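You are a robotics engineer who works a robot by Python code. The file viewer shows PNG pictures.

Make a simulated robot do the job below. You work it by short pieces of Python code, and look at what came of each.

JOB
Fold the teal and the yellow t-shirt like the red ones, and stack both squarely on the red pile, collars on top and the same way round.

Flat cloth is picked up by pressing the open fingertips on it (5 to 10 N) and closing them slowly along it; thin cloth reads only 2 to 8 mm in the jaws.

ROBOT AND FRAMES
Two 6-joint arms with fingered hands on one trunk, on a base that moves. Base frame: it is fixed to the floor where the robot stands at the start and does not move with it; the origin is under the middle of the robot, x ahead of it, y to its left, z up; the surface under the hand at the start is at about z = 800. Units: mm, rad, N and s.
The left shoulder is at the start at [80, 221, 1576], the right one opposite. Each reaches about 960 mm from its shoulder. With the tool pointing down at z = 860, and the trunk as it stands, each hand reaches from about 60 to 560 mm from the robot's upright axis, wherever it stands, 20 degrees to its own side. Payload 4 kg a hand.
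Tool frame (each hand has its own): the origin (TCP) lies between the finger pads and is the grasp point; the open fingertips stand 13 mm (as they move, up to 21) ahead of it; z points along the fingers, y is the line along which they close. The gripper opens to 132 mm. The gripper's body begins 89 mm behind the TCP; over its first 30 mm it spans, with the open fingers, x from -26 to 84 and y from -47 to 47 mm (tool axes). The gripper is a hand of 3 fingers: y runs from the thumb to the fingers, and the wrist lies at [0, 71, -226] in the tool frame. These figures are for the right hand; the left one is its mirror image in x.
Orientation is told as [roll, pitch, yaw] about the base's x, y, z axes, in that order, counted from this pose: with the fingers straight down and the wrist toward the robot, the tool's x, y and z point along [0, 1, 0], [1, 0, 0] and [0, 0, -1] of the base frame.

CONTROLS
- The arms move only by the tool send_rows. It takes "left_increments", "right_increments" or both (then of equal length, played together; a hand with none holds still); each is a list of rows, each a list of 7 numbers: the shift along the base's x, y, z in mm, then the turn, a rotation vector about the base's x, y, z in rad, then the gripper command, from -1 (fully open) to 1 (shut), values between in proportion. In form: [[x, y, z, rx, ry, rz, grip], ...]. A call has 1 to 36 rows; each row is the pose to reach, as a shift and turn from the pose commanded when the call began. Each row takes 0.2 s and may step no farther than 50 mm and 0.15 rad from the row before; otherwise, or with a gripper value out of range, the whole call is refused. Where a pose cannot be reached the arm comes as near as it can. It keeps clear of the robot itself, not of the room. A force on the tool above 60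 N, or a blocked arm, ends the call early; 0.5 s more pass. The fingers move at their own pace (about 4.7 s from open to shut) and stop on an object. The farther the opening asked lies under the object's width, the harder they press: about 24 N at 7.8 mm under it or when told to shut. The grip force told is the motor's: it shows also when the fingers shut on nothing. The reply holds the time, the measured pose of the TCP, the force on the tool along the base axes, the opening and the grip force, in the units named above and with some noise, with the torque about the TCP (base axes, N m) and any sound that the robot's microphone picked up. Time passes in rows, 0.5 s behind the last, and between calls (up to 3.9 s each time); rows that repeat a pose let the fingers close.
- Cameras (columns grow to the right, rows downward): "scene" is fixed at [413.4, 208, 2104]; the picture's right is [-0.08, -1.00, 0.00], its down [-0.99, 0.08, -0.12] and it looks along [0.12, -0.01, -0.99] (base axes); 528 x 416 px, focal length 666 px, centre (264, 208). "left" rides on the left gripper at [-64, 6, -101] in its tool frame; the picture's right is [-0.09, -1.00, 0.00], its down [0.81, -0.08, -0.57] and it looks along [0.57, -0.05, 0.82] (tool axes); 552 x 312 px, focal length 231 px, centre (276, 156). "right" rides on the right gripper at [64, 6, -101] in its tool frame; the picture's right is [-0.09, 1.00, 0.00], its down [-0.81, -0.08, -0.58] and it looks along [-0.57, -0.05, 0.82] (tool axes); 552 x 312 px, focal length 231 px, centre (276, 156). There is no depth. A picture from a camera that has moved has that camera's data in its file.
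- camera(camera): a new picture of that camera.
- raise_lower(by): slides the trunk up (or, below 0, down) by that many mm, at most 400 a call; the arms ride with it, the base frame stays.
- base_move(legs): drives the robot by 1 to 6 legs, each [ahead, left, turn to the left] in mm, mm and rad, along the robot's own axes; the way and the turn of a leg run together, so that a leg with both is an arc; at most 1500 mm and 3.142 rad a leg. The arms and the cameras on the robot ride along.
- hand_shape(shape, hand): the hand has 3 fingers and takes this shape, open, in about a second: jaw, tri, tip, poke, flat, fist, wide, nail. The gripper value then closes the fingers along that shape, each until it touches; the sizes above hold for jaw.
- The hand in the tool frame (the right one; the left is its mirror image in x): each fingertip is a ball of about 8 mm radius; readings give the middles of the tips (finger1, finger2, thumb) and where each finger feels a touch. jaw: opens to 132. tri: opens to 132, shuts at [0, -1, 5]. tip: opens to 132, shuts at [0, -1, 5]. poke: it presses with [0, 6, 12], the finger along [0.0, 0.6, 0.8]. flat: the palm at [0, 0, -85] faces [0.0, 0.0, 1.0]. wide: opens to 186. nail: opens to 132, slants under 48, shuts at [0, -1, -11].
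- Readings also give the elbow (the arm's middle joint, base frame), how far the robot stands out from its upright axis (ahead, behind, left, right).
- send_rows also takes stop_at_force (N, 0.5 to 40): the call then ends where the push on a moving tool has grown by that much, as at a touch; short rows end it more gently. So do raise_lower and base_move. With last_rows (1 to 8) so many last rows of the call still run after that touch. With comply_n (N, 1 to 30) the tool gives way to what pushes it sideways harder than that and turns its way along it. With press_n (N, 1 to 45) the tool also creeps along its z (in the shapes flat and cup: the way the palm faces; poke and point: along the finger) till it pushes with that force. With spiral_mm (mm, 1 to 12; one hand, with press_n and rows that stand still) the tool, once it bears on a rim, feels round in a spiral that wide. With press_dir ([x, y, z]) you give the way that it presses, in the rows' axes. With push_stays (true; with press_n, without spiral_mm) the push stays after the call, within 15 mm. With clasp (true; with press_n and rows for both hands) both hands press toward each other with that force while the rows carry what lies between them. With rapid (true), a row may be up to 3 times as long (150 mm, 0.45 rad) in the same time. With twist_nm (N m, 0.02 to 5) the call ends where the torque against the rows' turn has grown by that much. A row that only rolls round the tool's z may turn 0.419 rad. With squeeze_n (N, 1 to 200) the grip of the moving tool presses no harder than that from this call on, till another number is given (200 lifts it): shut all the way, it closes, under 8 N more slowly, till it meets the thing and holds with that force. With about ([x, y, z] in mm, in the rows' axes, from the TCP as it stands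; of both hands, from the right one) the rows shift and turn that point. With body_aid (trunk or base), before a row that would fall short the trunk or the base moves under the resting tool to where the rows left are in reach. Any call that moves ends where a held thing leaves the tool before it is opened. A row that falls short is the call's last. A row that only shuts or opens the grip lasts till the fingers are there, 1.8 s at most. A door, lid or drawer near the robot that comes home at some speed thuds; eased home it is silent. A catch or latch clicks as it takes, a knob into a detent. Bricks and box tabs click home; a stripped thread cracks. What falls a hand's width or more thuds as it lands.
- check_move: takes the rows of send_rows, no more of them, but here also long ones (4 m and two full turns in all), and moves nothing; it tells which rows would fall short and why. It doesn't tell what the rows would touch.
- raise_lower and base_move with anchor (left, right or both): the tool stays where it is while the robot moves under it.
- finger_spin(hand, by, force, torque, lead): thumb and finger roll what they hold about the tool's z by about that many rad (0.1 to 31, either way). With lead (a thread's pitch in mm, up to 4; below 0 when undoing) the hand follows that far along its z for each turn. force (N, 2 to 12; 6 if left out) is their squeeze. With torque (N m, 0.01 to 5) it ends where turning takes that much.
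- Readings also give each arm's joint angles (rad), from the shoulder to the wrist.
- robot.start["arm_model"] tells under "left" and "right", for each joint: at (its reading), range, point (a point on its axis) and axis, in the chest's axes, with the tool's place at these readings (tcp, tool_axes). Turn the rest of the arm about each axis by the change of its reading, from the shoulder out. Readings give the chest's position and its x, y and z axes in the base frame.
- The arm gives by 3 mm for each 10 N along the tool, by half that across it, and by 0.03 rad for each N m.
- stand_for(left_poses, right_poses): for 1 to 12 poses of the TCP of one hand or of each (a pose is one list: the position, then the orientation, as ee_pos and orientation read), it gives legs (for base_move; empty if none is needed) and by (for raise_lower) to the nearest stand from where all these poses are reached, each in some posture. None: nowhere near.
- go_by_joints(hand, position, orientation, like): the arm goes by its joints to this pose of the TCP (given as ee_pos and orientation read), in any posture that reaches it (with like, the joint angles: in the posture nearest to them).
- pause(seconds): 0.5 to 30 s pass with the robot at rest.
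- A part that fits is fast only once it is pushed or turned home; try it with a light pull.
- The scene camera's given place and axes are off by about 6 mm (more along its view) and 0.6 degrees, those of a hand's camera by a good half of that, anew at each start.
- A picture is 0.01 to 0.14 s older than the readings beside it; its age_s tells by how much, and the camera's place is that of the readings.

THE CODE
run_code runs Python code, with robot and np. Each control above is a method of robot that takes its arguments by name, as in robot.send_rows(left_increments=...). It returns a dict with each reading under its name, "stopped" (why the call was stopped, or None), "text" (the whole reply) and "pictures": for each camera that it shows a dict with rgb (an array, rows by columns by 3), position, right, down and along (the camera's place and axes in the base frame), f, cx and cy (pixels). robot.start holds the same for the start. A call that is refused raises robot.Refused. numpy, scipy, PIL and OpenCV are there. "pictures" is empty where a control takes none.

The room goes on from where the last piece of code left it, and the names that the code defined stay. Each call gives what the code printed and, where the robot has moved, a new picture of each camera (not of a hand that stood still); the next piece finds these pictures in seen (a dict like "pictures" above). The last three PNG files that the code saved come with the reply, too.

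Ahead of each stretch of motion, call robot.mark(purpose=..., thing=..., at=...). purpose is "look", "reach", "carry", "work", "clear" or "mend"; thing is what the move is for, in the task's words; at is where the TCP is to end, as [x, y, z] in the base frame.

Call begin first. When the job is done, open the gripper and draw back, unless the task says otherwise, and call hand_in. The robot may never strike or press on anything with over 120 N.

Request:
begin()

```text
The code runs in /workdir/runs/start0.
time_s: 0.0
left_ee_pos: [728.7, 221.0, 1045.3]
left_orientation: [0.0, -0.499, 0.0]
left_wrist_force: [0.0, 0.0, 0.0]
left_moment: [0.0, 0.0, 0.0]
left_grip_width: 132.0
left_gripper_force: 0.1
left_shape: jaw
left_fingertips: [[-11.8, 73.9, 5.5], [12.4, 74.3, 5.3], [-0.3, -75.8, 3.9]]
left_joint angles: [0.0, 0.639, 0.0, 0.991, 0.0, -1.826, 0.0]
left_elbow: [334.0, 221.0, 1298.0]
right_ee_pos: [667.0, -153.4, 1053.8]
right_orientation: [0.0, 0.003, 0.0]
right_wrist_force: [0.0, 0.0, 0.0]
right_moment: [0.0, 0.0, 0.0]
right_grip_width: 132.0
right_gripper_force: 0.0
right_shape: jaw
right_fingertips: [[11.7, 74.1, 4.5], [-12.3, 73.5, 4.5], [0.1, -74.8, 3.5]]
right_joint angles: [-0.103, 0.99, 0.0, 0.335, 0.073, -2.019, 0.11]
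right_elbow: [413.0, -187.0, 1402.0]
trunk travel left (down, up): [-829.0, 11.0]
robot x, y, heading: [-0.8, -0.6, 0.003]
stands out: [810.0, 290.0, 290.0, 300.0]
chest position: [6.2, 0.3, 1575.9]
chest axes: [[1.0, 0.0, -0.0039], [0.0, 1.0, -0.0002], [0.0039, 0.0002, 1.0]]
at 0 s; pictures: scene, right, left
```

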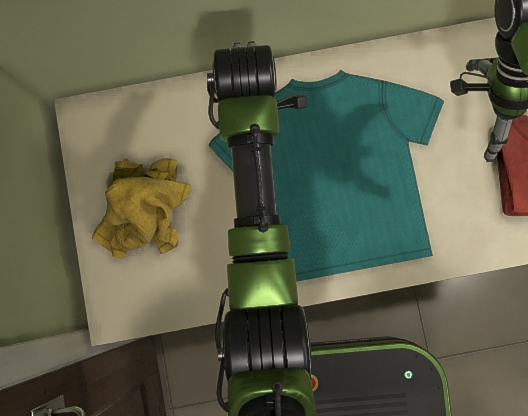

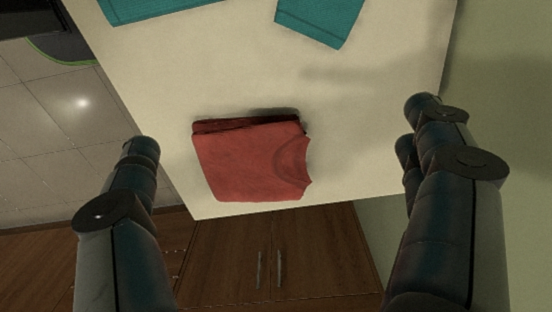

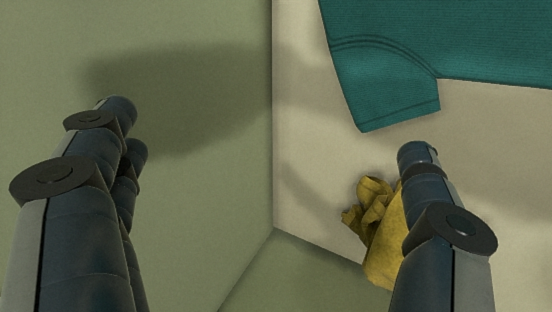

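```python
import numpy as np, cv2
from PIL import Image
S=robot.start
print(S.keys())
for k,p in S['pictures'].items():
    print(k,{a:(b if a!='rgb' else b.shape) for a,b in p.items()})
print(S['arm_model'])
def save(p,name,s=3,crop=None):
    im=p['rgb'] if isinstance(p,dict) else p
    im=np.asarray(im).astype(np.uint8)
    if crop: im=im[crop[1]:crop[3],crop[0]:crop[2]]
    Image.fromarray(im).resize((im.shape[1]*s,im.shape[0]*s),Image.BICUBIC).save(name)
save(S['pictures']['scene'],'s.png',3)
save(S['pictures']['right'],'r.png',3)
save(S['pictures']['left'],'l.png',3)
```

```text
dict_keys(['stopped', 'text', 'time_s', 'left_ee_pos', 'left_orientation', 'left_wrist_force', 'left_moment', 'left_grip_width', 'left_gripper_force', 'left_shape', 'left_fingertips', 'left_joint angles', 'left_elbow', 'right_ee_pos', 'right_orientation', 'right_wrist_force', 'right_moment', 'right_grip_width', 'right_gripper_force', 'right_shape', 'right_fingertips', 'right_joint angles', 'right_elbow', 'trunk travel left (down, up)', 'robot x, y, heading', 'stands out', 'chest position', 'chest axes', 'pictures', 'arm_model'])
scene {'position': array([ 413.4,  208. , 2104. ]), 'right': array([-0.0829, -0.9966,  0.    ]), 'down': array([-0.9888,  0.0822, -0.1248]), 'along': array([ 0.1244, -0.0103, -0.9922]), 'f': 666.2, 'cx': 264.0, 'cy': 208.0, 'age_s': 0.129, 'rgb': (416, 528, 3)}
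right {'position': array([ 673.5,  -89.7, 1155.5]), 'right': array([ 0.9955, -0.0944, -0.0017]), 'down': array([-0.0763, -0.8141,  0.5757]), 'along': array([-0.0558, -0.573 , -0.8177]), 'f': 230.8, 'cx': 276.0, 'cy': 156.0, 'age_s': 0.024, 'rgb': (312, 552, 3)}
left {'position': array([ 684.6,  156.6, 1137.5]), 'right': array([-0.8738, -0.0908, -0.4777]), 'down': array([-0.3407,  0.8152,  0.4684]), 'along': array([ 0.3469,  0.572 , -0.7432]), 'f': 230.8, 'cx': 276.0, 'cy': 156.0, 'age_s': 0.043, 'rgb': (312, 552, 3)}
{'left': {'at': [0.0, 0.63914, 0.0, 0.99082, -0.00017, -1.82527, -0.00017], 'range': [[-1.8675, 1.8675], [-1.15192, 2.16421], [0.0, 0.0], [0.03491, 2.56563], [-2.86234, 2.86234], [-2.00713, 2.00713], [-3.00197, 3.00197]], 'point': [[73.4, 220.5, 104.1], [73.8, 220.5, 0.5], [141.3, 220.5, -89.6], [329.0, 220.5, -276.9], [440.7, 220.5, -307.8], [672.8, 220.5, -293.2], [659.5, 220.5, -361.9]], 'axis': [[-0.0039, -0.0002, 1.0], [-0.0001, -1.0, -0.0002], [0.0, 0.0, 0.0], [-0.0001, -1.0, -0.0002], [-0.998, 0.0001, -0.063], [-0.0001, -1.0, -0.0003], [0.1901, -0.0003, 0.9818]], 'slides': [False, False, False, False, False, False, False], 'tcp': [720.5, 220.6, -524.8], 'tool_axes': [[0.0002, 1.0, 0.0003], [0.8743, -0.0003, 0.4854], [0.4854, 0.0001, -0.8743]]}, 'right': {'at': [-0.10263, 0.98995, 0.0, 0.33563, 0.07261, -2.01935, 0.11083], 'range': [[-1.8675, 1.8675], [-1.15192, 2.16421], [0.0, 0.0], [0.03491, 2.56563], [-2.86234, 2.86234], [-2.00713, 2.00713], [-3.00197, 3.00197]], 'point': [[73.4, -221.2, 104.0], [73.8, -221.2, 0.4], [167.6, -211.5, -61.0], [407.1, -186.9, -172.3], [503.8, -176.9, -235.3], [728.4, -153.8, -290.9], [683.7, -153.8, -344.7]], 'axis': [[0.0039, 0.0002, -1.0], [0.1025, -0.9947, 0.0002], [0.0, 0.0, 0.0], [0.1025, -0.9947, 0.0002], [0.9659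, 0.0995, -0.239], [0.085, -0.9939, -0.0703], [-0.6392, -0.0003, -0.7691]], 'slides': [False, False, False, False, False, False, False], 'tcp': [658.8, -153.9, -516.8], 'tool_axes': [[0.0, 1.0, -0.0004], [1.0, 0.0, 0.0047], [0.0047, -0.0004, -1.0]]}}
at 0 s; pictures: s.png, r.png, l.png
```

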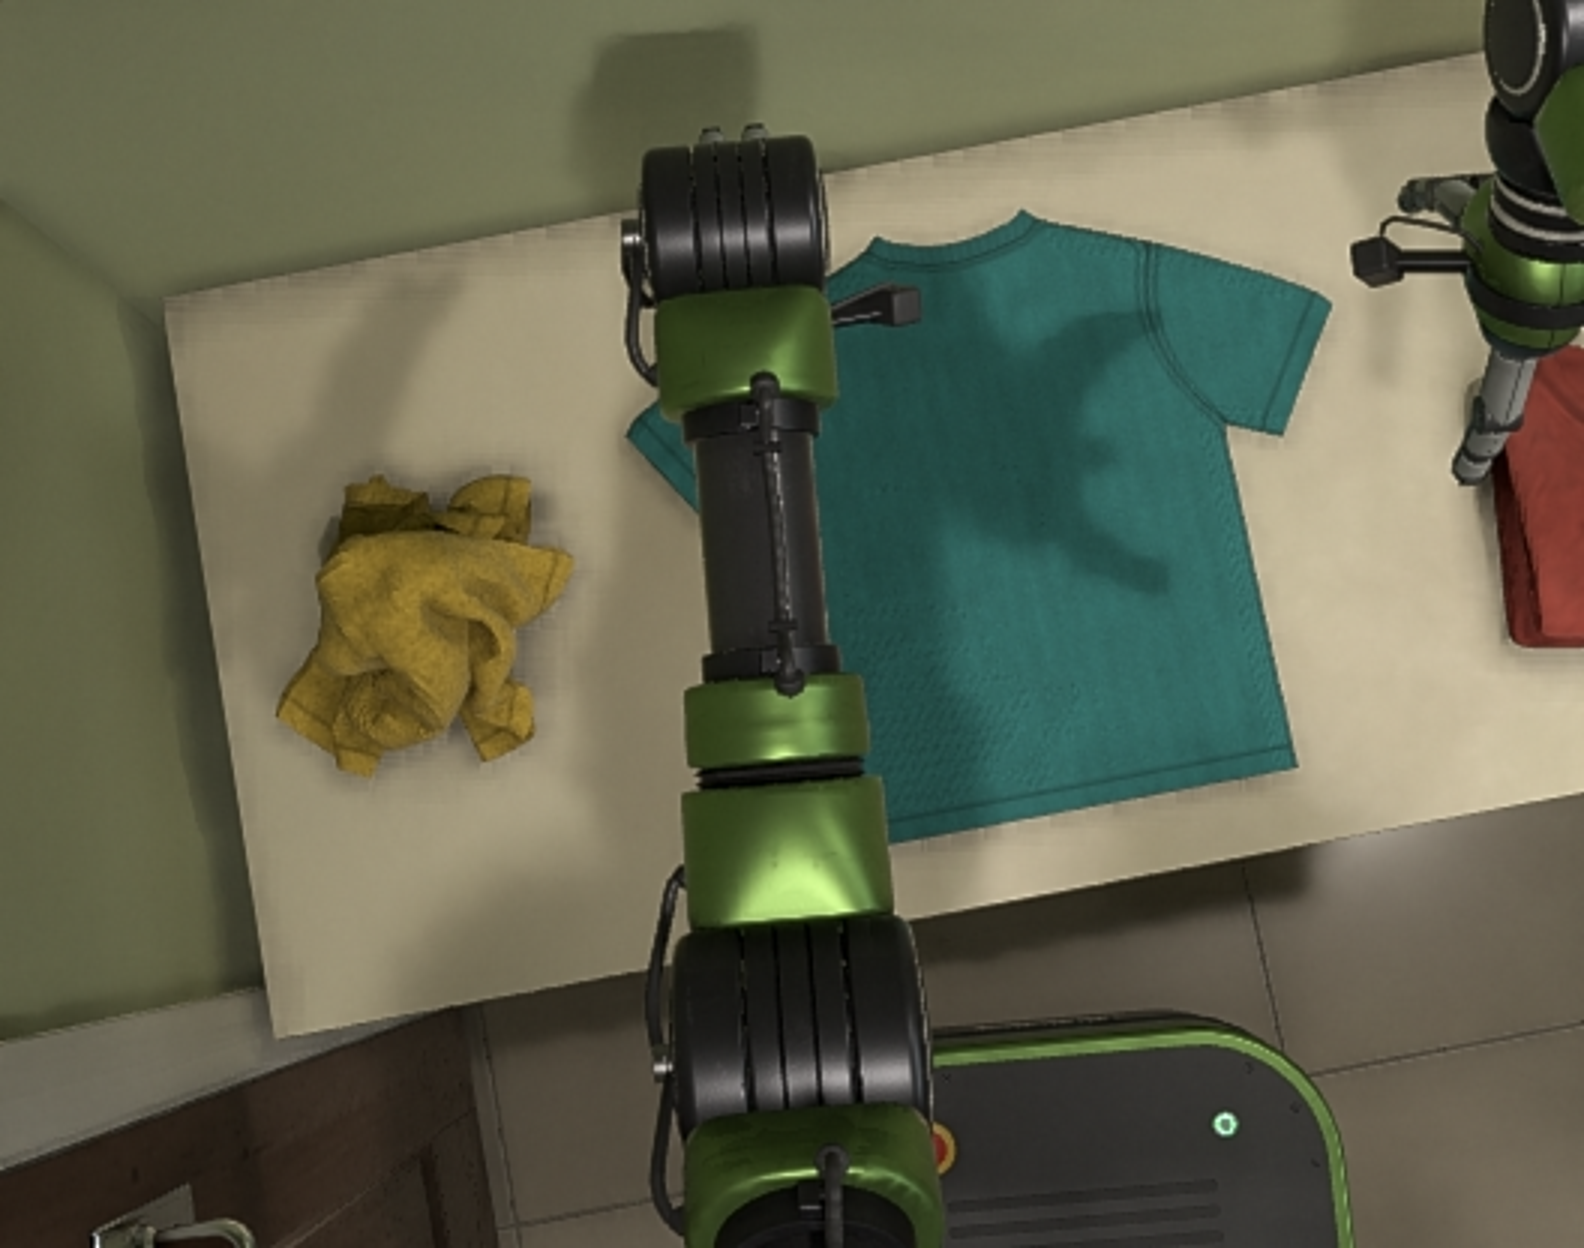

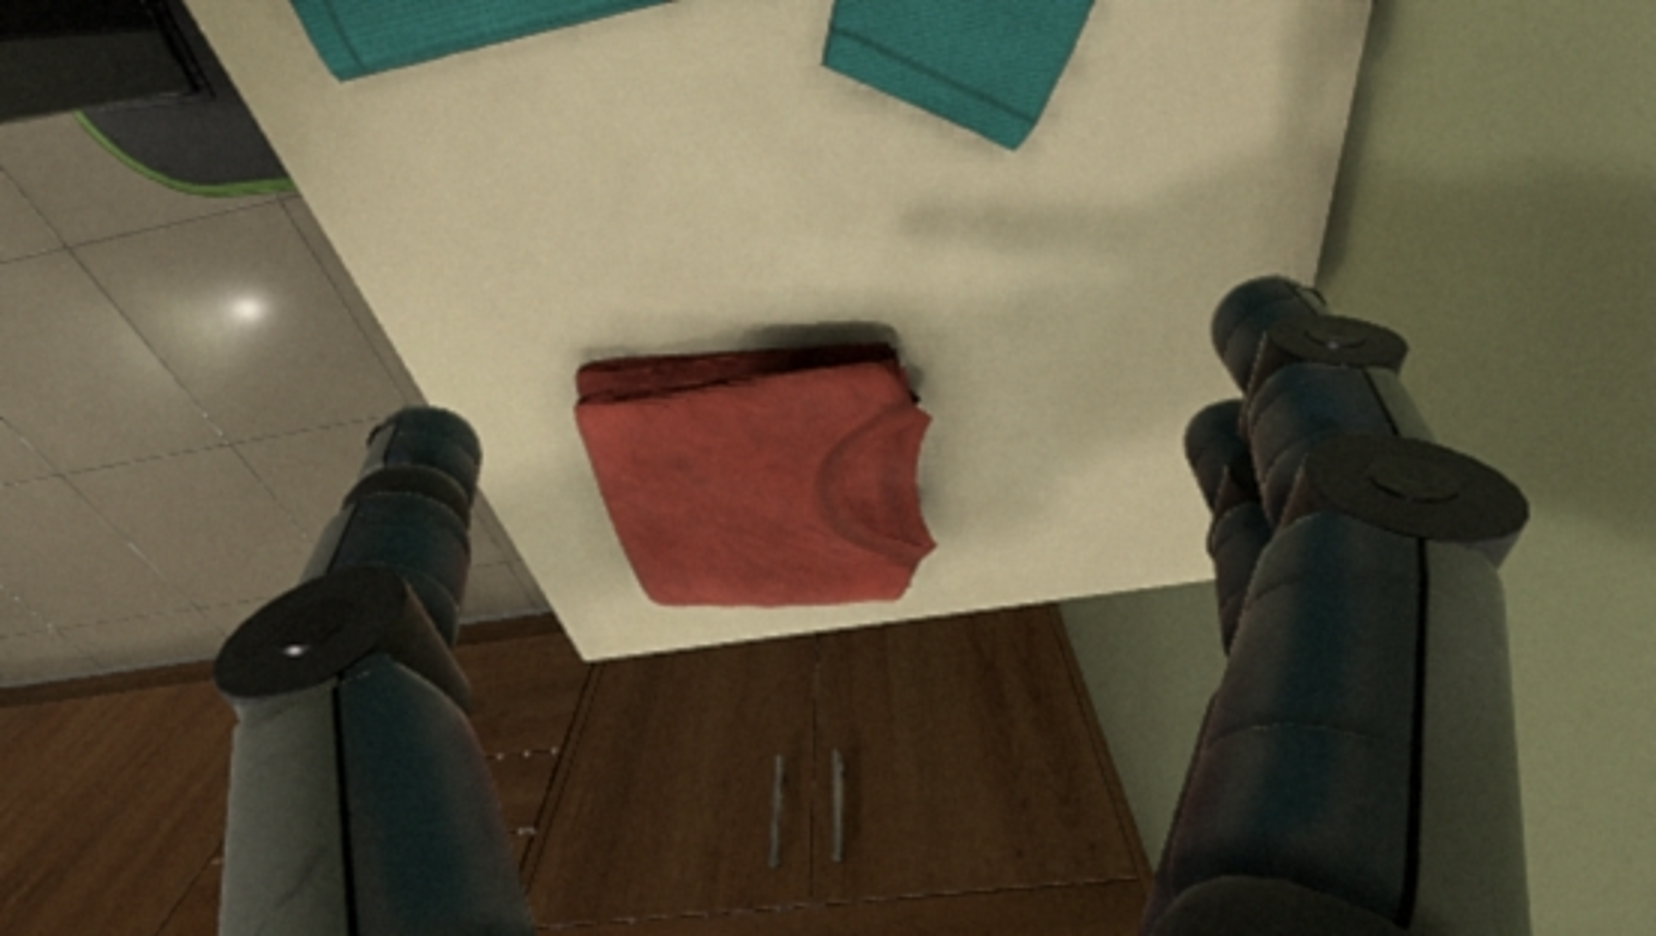

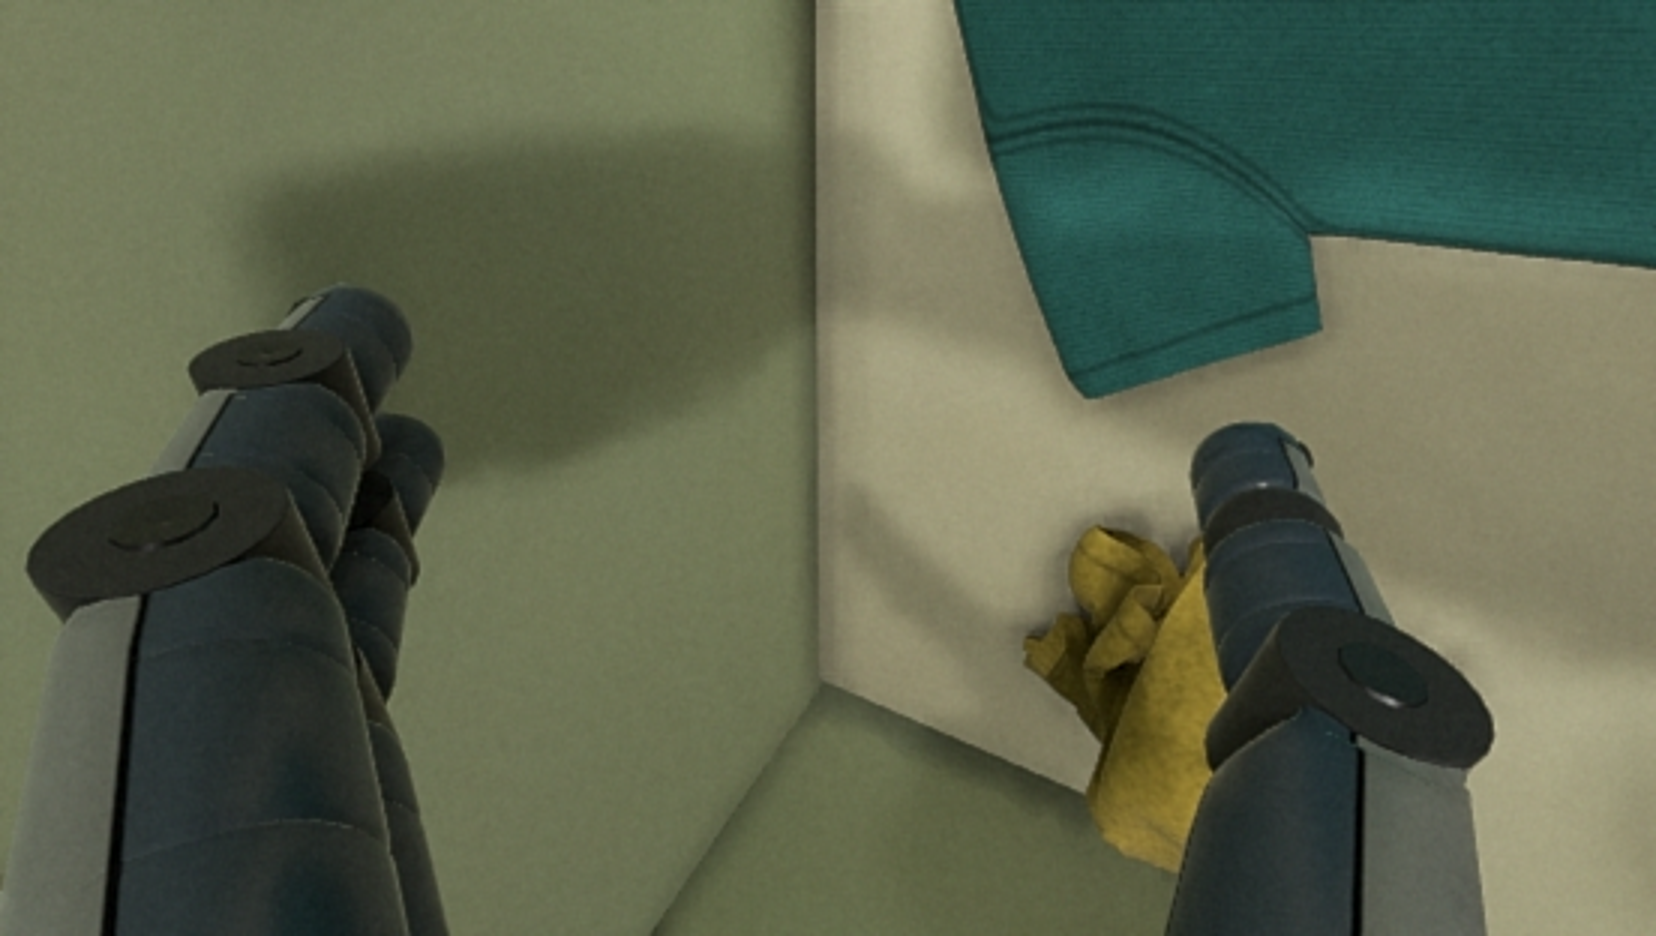

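```python
def ray(p,u,v):
    d=np.array(p['along'])+np.array(p['right'])*(u-p['cx'])/p['f']+np.array(p['down'])*(v-p['cy'])/p['f']
    return np.array(p['position'],float),d
def bp(p,u,v,z=800):
    o,d=ray(p,u,v); return o+d*(z-o[2])/d[2]
def proj(p,X):
    X=np.asarray(X,float)-np.array(p['position'])
    a=X@np.array(p['along'])
    return np.stack([p['cx']+p['f']*(X@np.array(p['right']))/a,p['cy']+p['f']*(X@np.array(p['down']))/a],-1)
def tri(obs):
    A=np.zeros((3,3));b=np.zeros(3)
    for p,u,v in obs:
        o,d=ray(p,u,v);d=d/np.linalg.norm(d);M=np.eye(3)-np.outer(d,d);A+=M;b+=M@o
    X=np.linalg.solve(A,b)
    return X,[np.round(proj(p,X)-[u,v],1) for p,u,v in obs]
def ortho(p,name=None,z=800,xr=(200,950),yr=(-600,800),s=1.1,grid=50):
    W=int((yr[1]-yr[0])*s);H=int((xr[1]-xr[0])*s)
    yy,xx=np.meshgrid(yr[1]-np.arange(W)/s,xr[1]-np.arange(H)/s)
    X=np.stack([xx,yy,np.full_like(xx,z)],-1)
    uv=proj(p,X).astype(np.float32)
    a=(X-np.array(p['position']))@np.array(p['along'])
    uv[a<1]=-100
    im=cv2.remap(np.asarray(p['rgb']).astype(np.uint8),uv[...,0]-0.5,uv[...,1]-0.5,cv2.INTER_CUBIC)
    if grid:
        ov=im.copy()
        for x in range(int(np.ceil(xr[0]/grid))*grid,xr[1],grid):
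            r=int((xr[1]-x)*s);cv2.line(ov,(0,r),(W,r),(255,255,255),1)
        for y in range(int(np.ceil(yr[0]/grid))*grid,yr[1],grid):
            c=int((yr[1]-y)*s);cv2.line(ov,(c,0),(c,H),(255,255,255),1)
        im=cv2.addWeighted(ov,0.25,im,0.75,0)
        for x in range(int(np.ceil(xr[0]/grid))*grid,xr[1],grid):
            r=int((xr[1]-x)*s);cv2.putText(im,str(x),(2,r-2),0,0.4,(255,255,0),1)
        for y in range(int(np.ceil(yr[0]/grid))*grid,yr[1],grid):
            c=int((yr[1]-y)*s);cv2.putText(im,str(y),(c+2,12),0,0.4,(255,255,0),1)
    if name: Image.fromarray(im).save(name)
    return im
P0=S['pictures']
sc,rc,lc=P0['scene'],P0['right'],P0['left']
print('hem R',tri([(sc,1297/3,767/3),(rc,341/3,81/3)]))
print('slv R low',tri([(sc,1282/3,435/3),(rc,823/3,65/3)]))
print('slv R top',tri([(sc,1332/3,302/3),(rc,1016/3,150/3)]))
print('slv L top',tri([(sc,626/3,435/3),(lc,1088/3,399/3)]))
print('table corner',tri([(sc,164/3,297/3),(lc,822/3,680/3)]))
for n,u,v in [('tFL',164,297),('tNL',275,1037),('tNR',1583,795),('tFR',1480,52),('hemR',1297,767),('colL',877,237),('colR',1023,210),('armpitR',1226,428),('shR',1148,241)]:
    print(n,bp(sc,u/3,v/3).round())
print(bp(rc,585/3,661/3),bp(rc,1210/3,580/3))
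ortho(sc,'s.png');ortho(rc,'r.png');ortho(lc,'l.png')
```

```text
hem R (array([ 457.87712545, -112.9642941 ,  817.36169921]), [array([-4.5, -0.9]), array([0.3, 7.2])])
slv R low (array([ 665.48530967, -118.21894354,  869.63217803]), [array([-2.4, -1.5]), array([-2.8,  4.7])])
slv R top (array([ 703.10339203, -116.48557021, 1026.64719793]), [array([-0.1, -0.1]), array([-0.2,  0.1])])
slv L top (array([700.11156503, 290.51753508, 853.32344205]), [array([-0.,  0.]), array([-0., -0.])])
table corner (array([820.02305352, 588.80848451, 825.33359525]), [array([0., 2.]), array([-1.7, -0.5])])
tFL [832. 596. 800.]
tNL [338. 547. 800.]
tNR [ 422. -309.  800.]
tFR [ 930. -306.  800.]
hemR [ 456. -126.  800.]
colL [834. 116. 800.]
colR [845.  16. 800.]
armpitR [ 684. -104.  800.]
shR [816. -66. 800.]
[ 442.62490627 -504.84067663  800.        ] [ 909.22747069 -460.51326538  800.        ]
at 0 s; pictures: s.png, r.png, l.png
```

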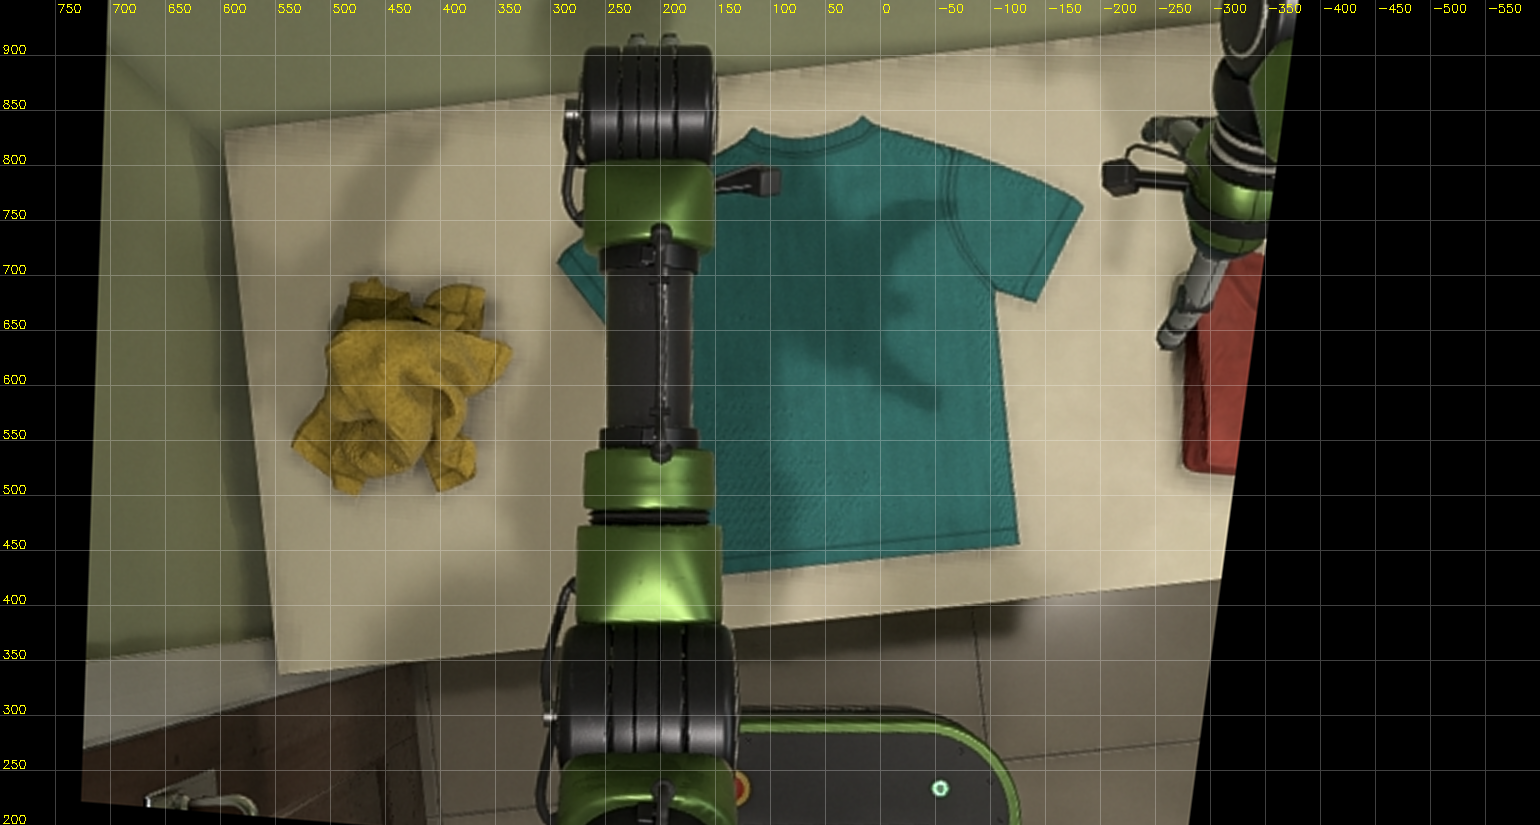

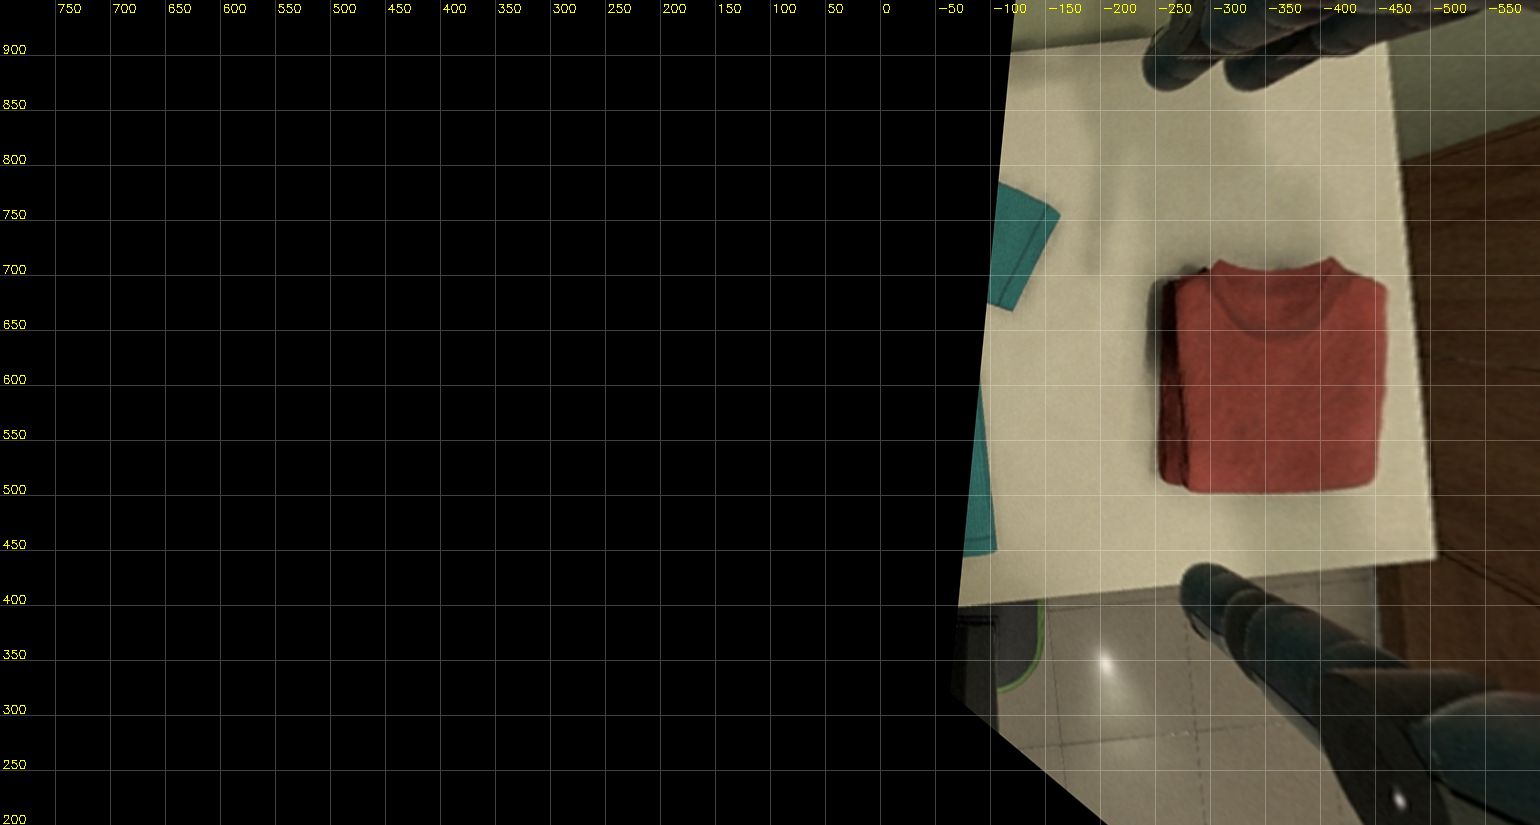

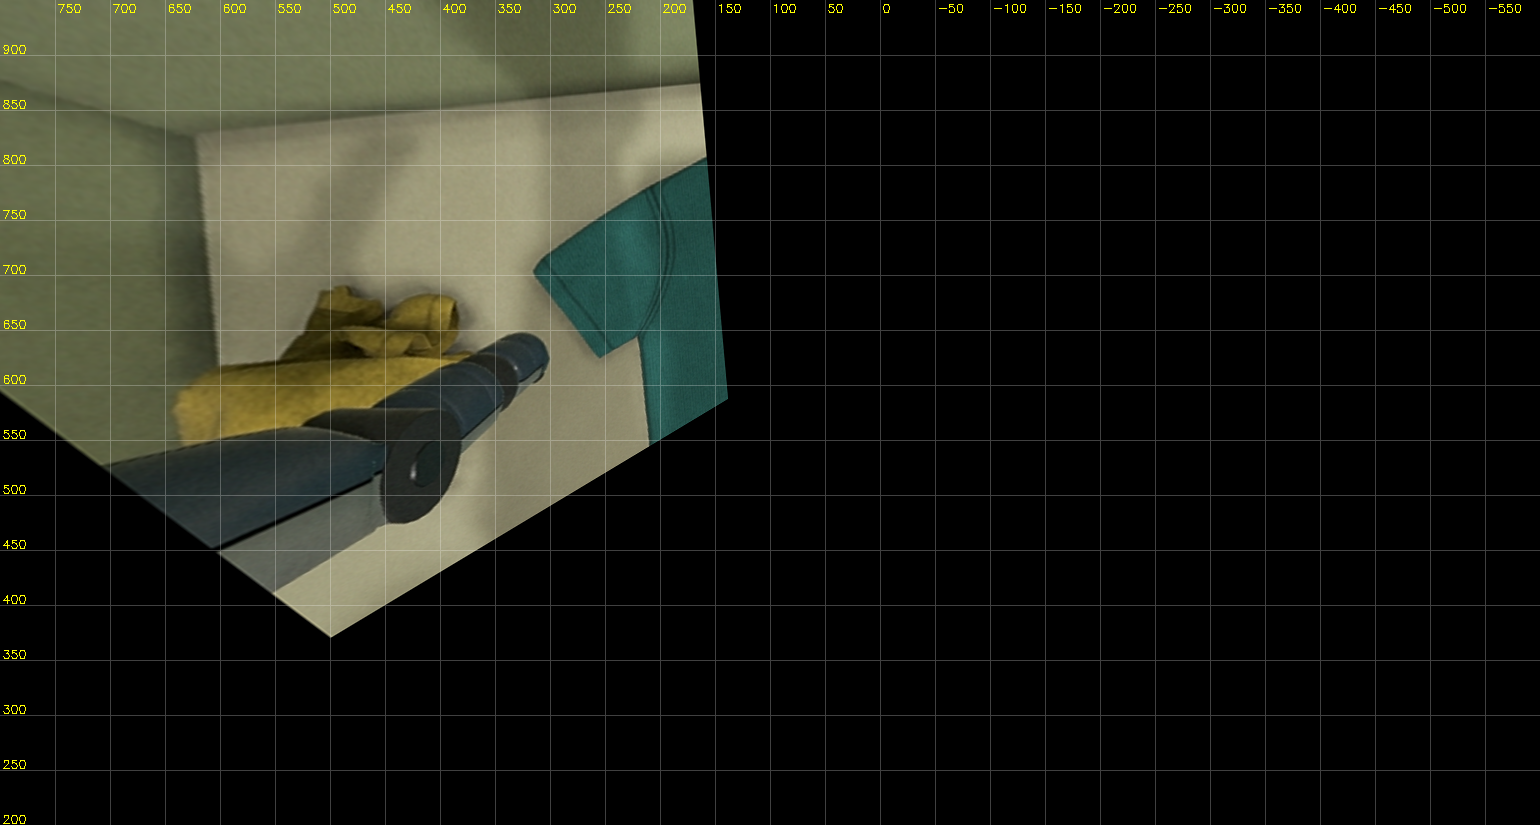

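```python
from scipy.spatial.transform import Rotation as Rot
from scipy.optimize import least_squares
# scene camera correction from hand cameras (table plane z=800)
pairs=[((1297/3,767/3),bp(rc,341/3,81/3)),((1282/3,435/3),bp(rc,823/3,65/3)),((1332/3,302/3),bp(rc,1016/3,150/3)),((626/3,435/3),bp(lc,1088/3,399/3)),((164/3,297/3),bp(lc,822/3,680/3))]
def corr(p,x):
    R=Rot.from_rotvec(x[:3]).as_matrix();q=dict(p)
    for k in('right','down','along'):q[k]=R@np.array(sc[k])
    q['position']=np.array(sc['position'])+x[3:6];return q
def res(x):
    q=corr(sc,x)
    return np.concatenate([(bp(q,*uv)-X)[:2]/3 for uv,X in pairs]+[x[:3]/0.01,x[3:]/6])
XS=least_squares(res,np.zeros(6),x_scale=[.01]*3+[6]*3).x
print(XS,res(XS)[:10]*3)
def SC(p): return corr(p,XS)
scc=SC(sc)
AM=S['arm_model']
R0=np.array([[0,1,0],[1,0,0],[0,0,-1.]]).T
def ori2R(o): return Rot.from_euler('xyz',o).as_matrix()@R0
def R2ori(R): return Rot.from_matrix(R@R0.T).as_euler('xyz')
def fk(h,q):
    m=AM[h];R=np.eye(3);t=np.zeros(3);pts=[]
    for i in range(7):
        p=np.array(m['point'][i]);pts.append(R@p+t)
        if i==2: continue
        a=np.array(m['axis'][i]);a=a/np.linalg.norm(a)
        Ri=Rot.from_rotvec(a*(q[i]-m['at'][i])).as_matrix()
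        t=t+R@(p-Ri@p);R=R@Ri
    return R@np.array(m['tcp'])+t,R@np.array(m['tool_axes']).T,np.array(pts)
IDX=[0,1,3,4,5,6]
def ik(h,pos,R,stand,q0=None):
    # stand=(x,y,heading,chest z)
    Rb=Rot.from_euler('z',stand[2]).as_matrix();c=np.array([stand[0],stand[1],stand[3]])+Rb@[7,0,0]
    pl=Rb.T@(np.array(pos)-c);Rl=Rb.T@R
    rg=np.array(AM[h]['range'])[IDX]
    def f(x):
        q=np.zeros(7);q[IDX]=x;p,Rr,_=fk(h,q)
        return np.r_[(p-pl),200*Rot.from_matrix(Rr@Rl.T).as_rotvec()]
    x0=np.clip(np.array(q0 if q0 is not None else AM[h]['at'])[IDX],rg[:,0]+1e-3,rg[:,1]-1e-3)
    r=least_squares(f,x0,bounds=(rg[:,0],rg[:,1]),max_nfev=60)
    q=np.zeros(7);q[IDX]=r.x
    pts=fk(h,q)[2]@Rb.T+c
    return q,np.linalg.norm(r.fun),pts
for h in('left','right'):
    print(ik(h,S[h+'_ee_pos'],ori2R(S[h+'_orientation']),(0,0,0,1576)))
save(rc,'r.png',9,(175,95,330,215))
save(sc,'s.png',9,(80,145,205,270))
ortho(scc,'l.png',xr=(380,900),yr=(-200,360),s=2.2)
```

```text
[ 1.34579124e-02  4.45146489e-03  3.27992570e-03 -2.34997217e+00
  2.58346681e+00  3.72985268e+00] [-1.83874683  0.54860137  0.98080919  0.57687522  0.78547439  0.88094255
  1.79004352 -0.15464255 -1.13007974 -2.49764148]
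(array([ 7.50720618e-04,  6.51995588e-01,  0.00000000e+00,  9.52239493e-01,
       -1.52519980e-05, -1.80736203e+00, -7.16555004e-04]), np.float64(2.0469100151514813e-13), array([[  80.4       ,  220.5       , 1680.1       ],
       [  80.80001556,  220.49999697, 1576.50000006],
       [ 149.45268883,  220.55098403, 1487.27518371],
       [ 339.54493904,  220.69242295, 1302.40361639],
       [ 450.41314221,  220.77621029, 1268.64070024],
       [ 682.81182272,  220.95185787, 1277.26580557],
       [ 668.97523122,  220.93079736, 1208.67186785]]))
(array([-0.10280588,  1.04291876,  0.        ,  0.21161248,  0.07152175,
       -1.94686116,  0.10525145]), np.float64(2.429546566128343), array([[  80.4       , -221.2       , 1680.        ],
       [  80.80000364, -221.20000071, 1576.40000001],
       [ 177.70021436, -211.16232879, 1520.07874021],
       [ 422.7212591 , -185.94732837, 1421.68162955],
       [ 514.72700147, -176.41610244, 1351.93932458],
       [ 734.83052887, -153.74359552, 1280.45139093],
       [ 690.21144464, -153.66585928, 1226.58432047]]))
at 0 s; pictures: r.png, s.png, l.png
```

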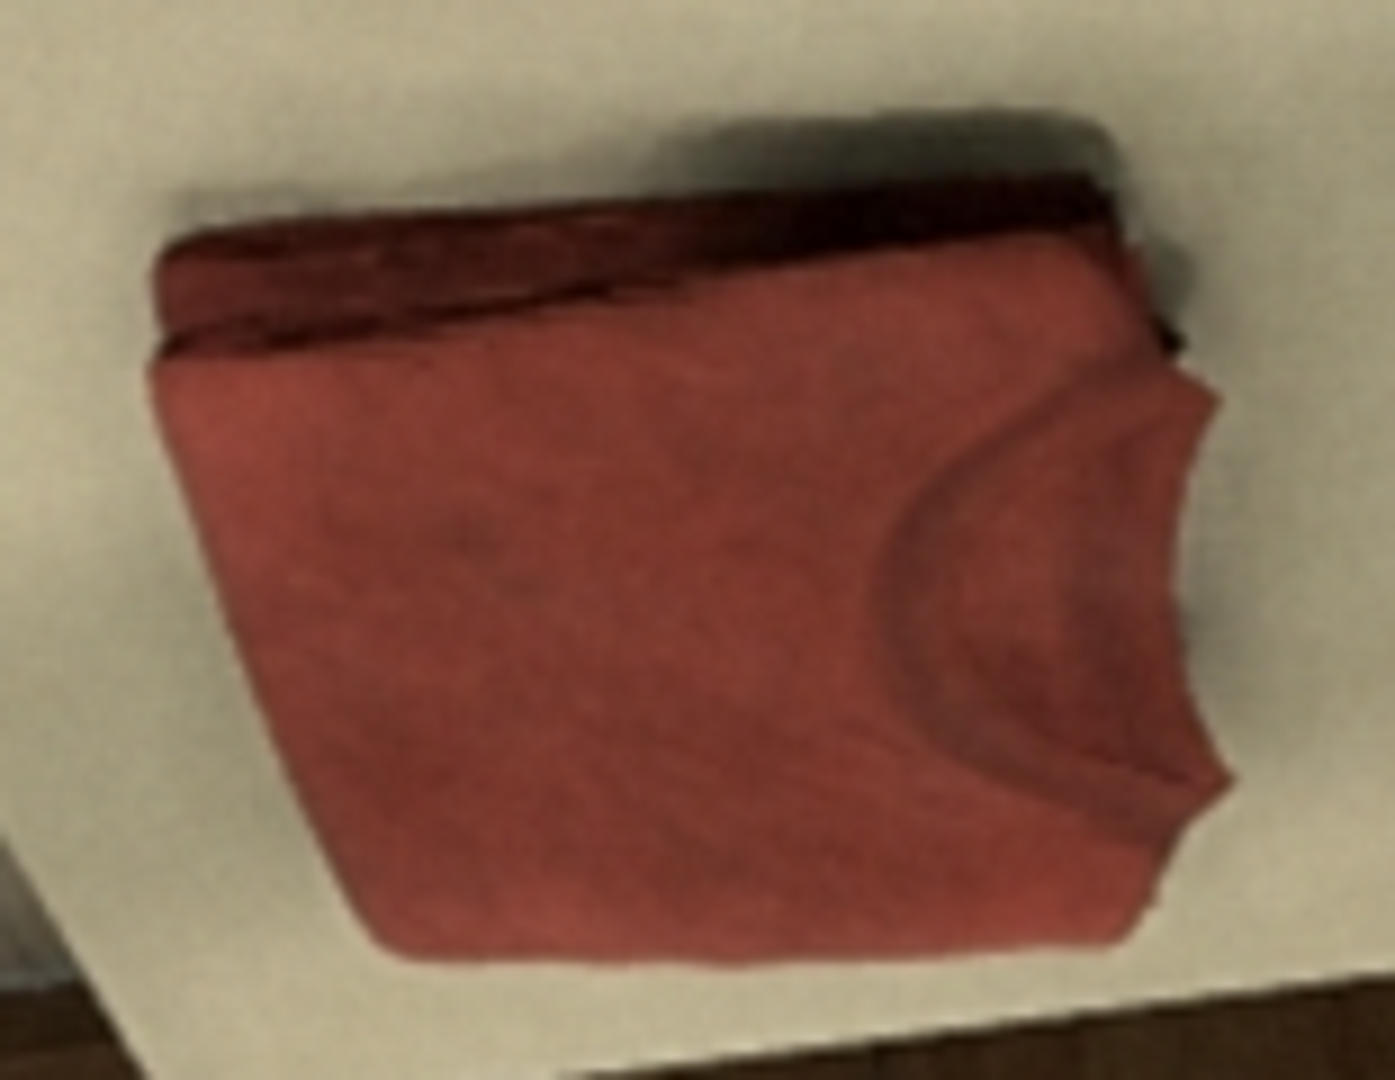

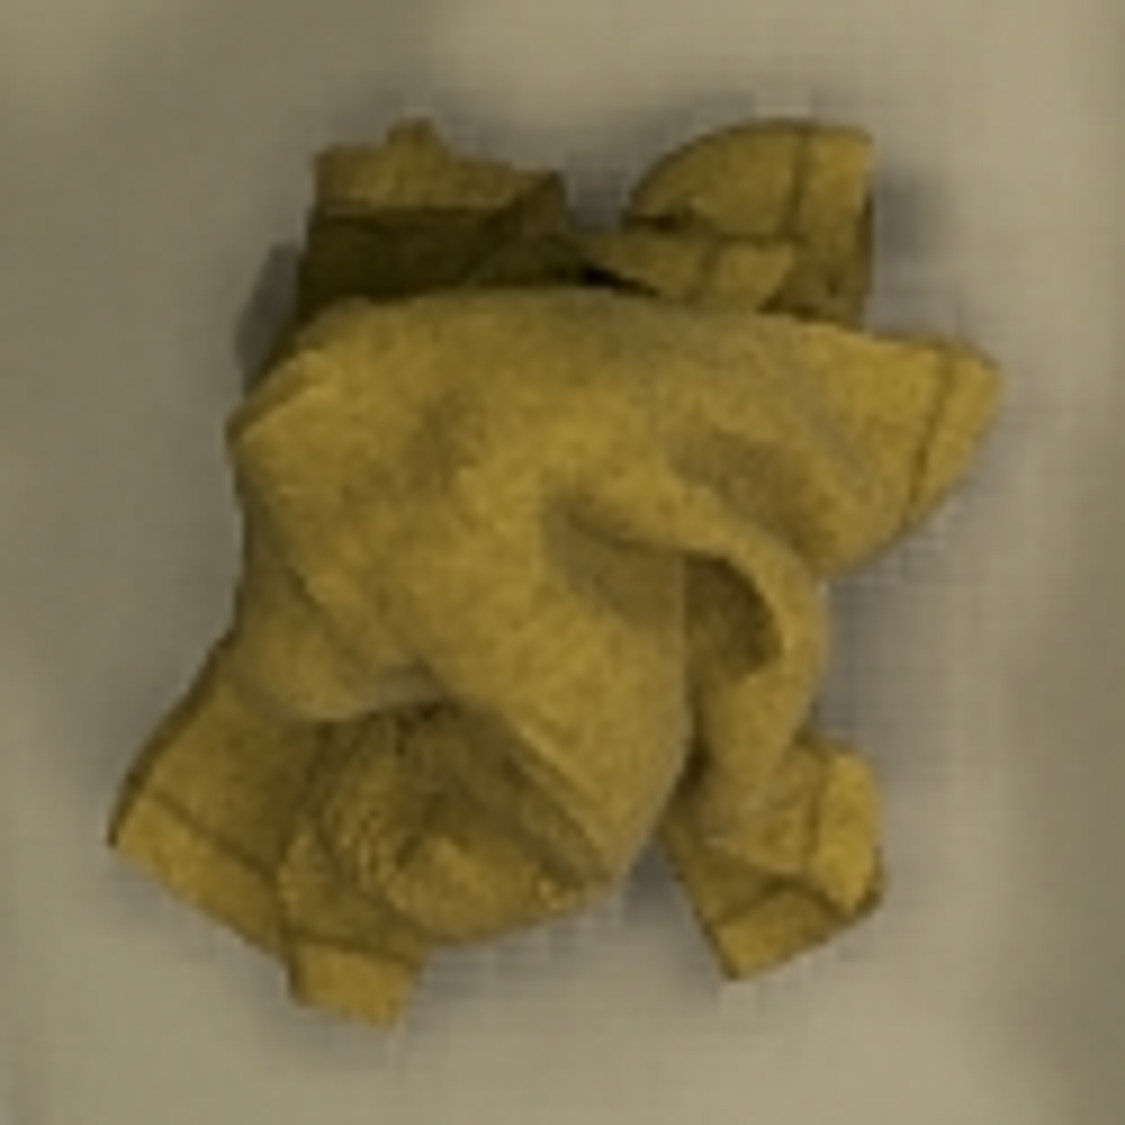

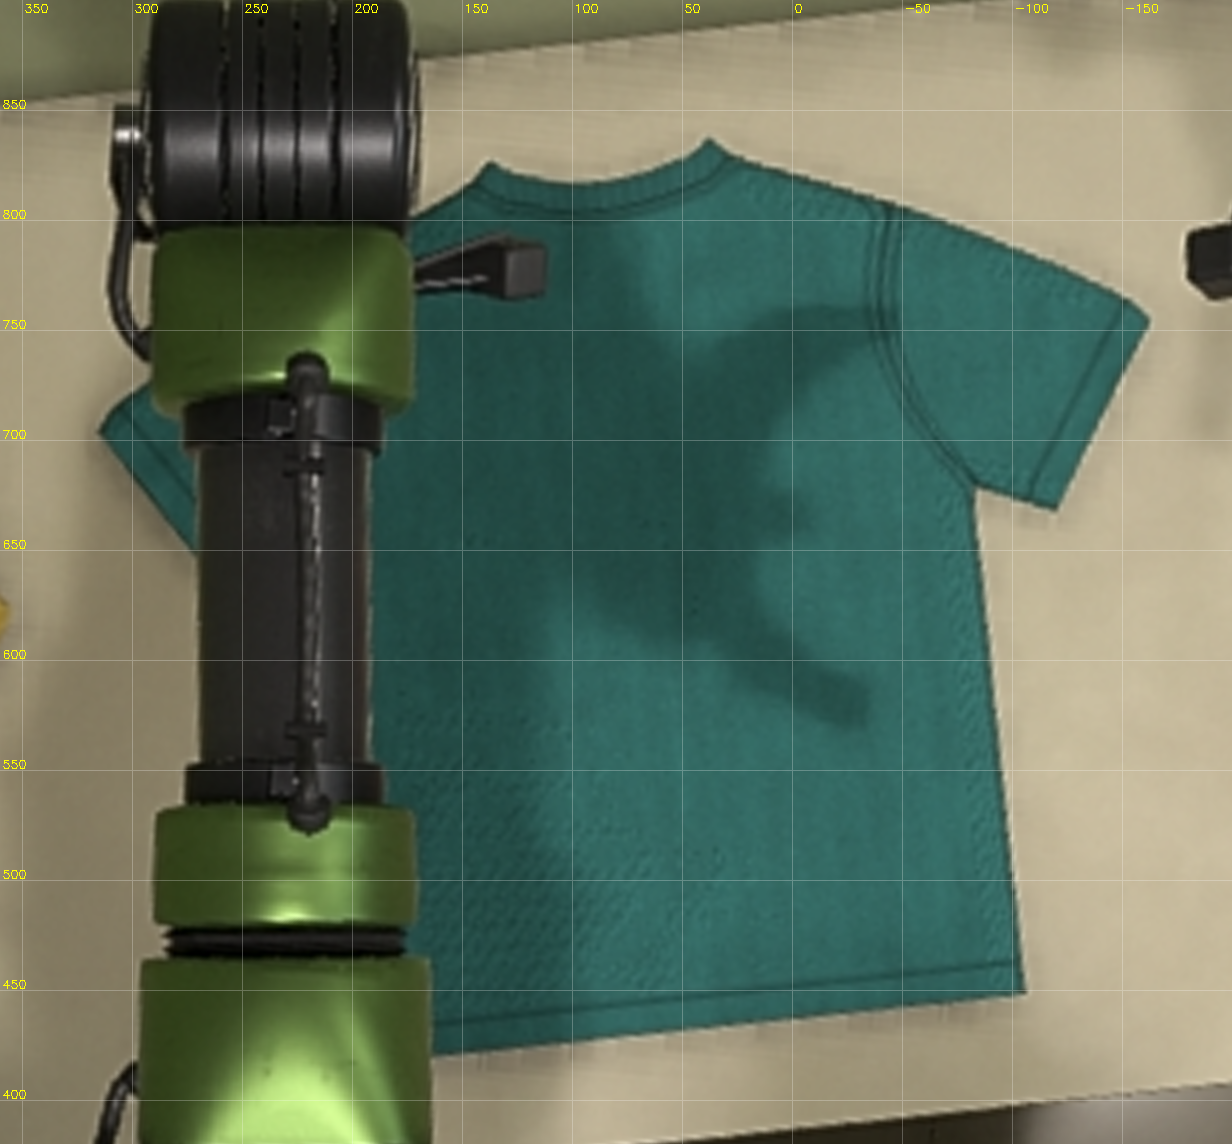

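```python
TH=np.radians(6.0);O=np.array([433.3,44.0]);EU=np.array([np.cos(TH),np.sin(TH),0]);EV=np.array([-np.sin(TH),np.cos(TH),0]);EZ=np.array([0,0,1.])
def T(u,v,z=800): return np.array([O[0],O[1],0])+u*EU+v*EV+z*EZ
def toT(X):
    X=np.asarray(X,float);d=X-np.array([O[0],O[1],0]);return np.stack([d@EU,d@EV,X[...,2]],-1)
def RT(yaw,lv=0,lu=0):
    # yaw (deg) relative to table; lv: wrist leans toward +v (deg); lu: wrist leans toward +u (deg)
    return Rot.from_rotvec(-EU*np.radians(lv)+EV*np.radians(lu)).as_matrix()@Rot.from_euler('z',TH+np.radians(yaw)).as_matrix()@R0
def standT(u,v,z,dh=0):
    p=T(u,v);return (p[0],p[1],TH+np.radians(dh),z)
def spheres(h,pos,R,pts):
    L=[]
    for a,b,r in[(pts[1],pts[3],50),(pts[3],pts[5],42),(pts[5],pts[6],42)]:
        for t in np.linspace(0,1,10):L.append(np.r_[a+(b-a)*t,r])
    s=1 if h=='right' else -1
    for c,r in[((0,0,0),18),((0,0,-35),30),((0,0,-70),40),((0,0,-110),45),((0,20,-145),42),((s*64,6,-105),20)]:
        L.append(np.r_[np.array(pos)+R@np.array(c,float),r])
    return np.array(L)
def clear(A,B): return (np.linalg.norm(A[:,None,:3]-B[None,:,:3],axis=2)-A[:,None,3]-B[None,:,3]).min()
def seed(h,R):
    yaw=Rot.from_matrix(R@R0.T).as_euler('zyx')[0]
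    s=1 if h=='left' else -1
    return [0,0.6,0,0.6,0,-1.3,yaw*s*0.9]
def test(stand,seq,verbose=True):
    q={'left':None,'right':None};out=[]
    for k,ps in enumerate(seq):
        sp={};txt=''
        for h,(p,R) in ps.items():
            qq,e,pts=ik(h,p,R,stand,q[h] if q[h] is not None else seed(h,R));q[h]=qq
            sp[h]=spheres(h,p,R,pts)
            wall=452-(toT(sp[h][:,:3])[:,0]+sp[h][:,3]).max()
            txt+=f" {h[0]} e={e:.0f} q={np.round(qq[IDX],2)} wall={wall:.0f} elbz={pts[3][2]:.0f}"
        c=clear(sp['left'],sp['right']) if len(sp)==2 else 999
        if verbose:print(k,txt,'clr %.0f'%c)
np.set_printoptions(suppress=True,linewidth=200,precision=3)
for z in(1400,1320):
    st=standT(-365,0,z);print(z)
    test(st,[{'left':(T(18,-125,812),RT(90)),'right':(T(275,-205,812),RT(-90))},
             {'left':(T(18,-85,850),RT(90,20)),'right':(T(275,-85,910),RT(-90,20))},
             {'left':(T(18,-50,825),RT(90,40)),'right':(T(275,30,825),RT(-90,40))},
             {'left':(T(385,62,820),RT(90)),'right':(T(385,-62,820),RT(-90))},
             {'left':(T(15,62,830),RT(90,0,-30)),'right':(T(15,-62,830),RT(-90,0,-30))},
             ])
```

```text
1400
0  l e=0 q=[-0.74  0.07  1.63  0.53 -1.24  2.26] wall=350 elbz=1029 r e=0 q=[ 0.1   0.53  0.98  0.69 -1.59  1.46] wall=93 elbz=1096 clr 97
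1  l e=0 q=[-0.49 -0.11  1.83  0.94 -1.23  1.97] wall=350 elbz=1024 r e=0 q=[-0.26  0.57  1.22  0.34 -1.7   1.89] wall=93 elbz=1107 clr 95
2  l e=0 q=[-0.23 -0.17  1.64  1.42 -1.32  1.51] wall=350 elbz=1024 r e=17 q=[-0.55  0.96  0.21  0.01 -1.12  2.09] wall=93 elbz=1218 clr 141
3  l e=29 q=[-0.14  0.97  0.21  0.77 -1.1   1.37] wall=-17 elbz=1220 r e=29 q=[-0.14  0.97  0.21  0.77 -1.1   1.37] wall=-17 elbz=1220 clr 34
4  l e=236 q=[ 0.22  0.3   0.03  1.66 -1.66 -0.48] wall=414 elbz=1055 r e=236 q=[ 0.22  0.3   0.03  1.66 -1.66 -0.48] wall=414 elbz=1054 clr 34
1320
0  l e=0 q=[-0.74  0.1   1.83  0.5  -1.44  2.37] wall=350 elbz=951 r e=0 q=[ 0.1   0.51  1.23  0.71 -1.77  1.61] wall=93 elbz=1013 clr 71
1  l e=0 q=[-0.49 -0.07  2.03  0.89 -1.38  2.16] wall=350 elbz=944 r e=0 q=[-0.26  0.62  1.37  0.36 -1.89  1.96] wall=93 elbz=1039 clr 56
2  l e=0 q=[-0.23 -0.19  1.89  1.36 -1.37  1.74] wall=350 elbz=945 r e=0 q=[-0.55  0.91  0.53  0.   -1.45  2.12] wall=93 elbz=1122 clr 102
3  l e=5 q=[-0.13  1.08  0.21  0.73 -1.26  1.48] wall=-17 elbz=1178 r e=5 q=[-0.13  1.08  0.21  0.73 -1.26  1.48] wall=-17 elbz=1177 clr 34
4  l e=282 q=[ 0.05  0.8   0.03  1.1  -1.82  0.79] wall=170 elbz=1087 r e=282 q=[ 0.04  0.8   0.03  1.1  -1.81  0.81] wall=167 elbz=1089 clr 34
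at 0 s; pictures: none, as the robot has not moved
```

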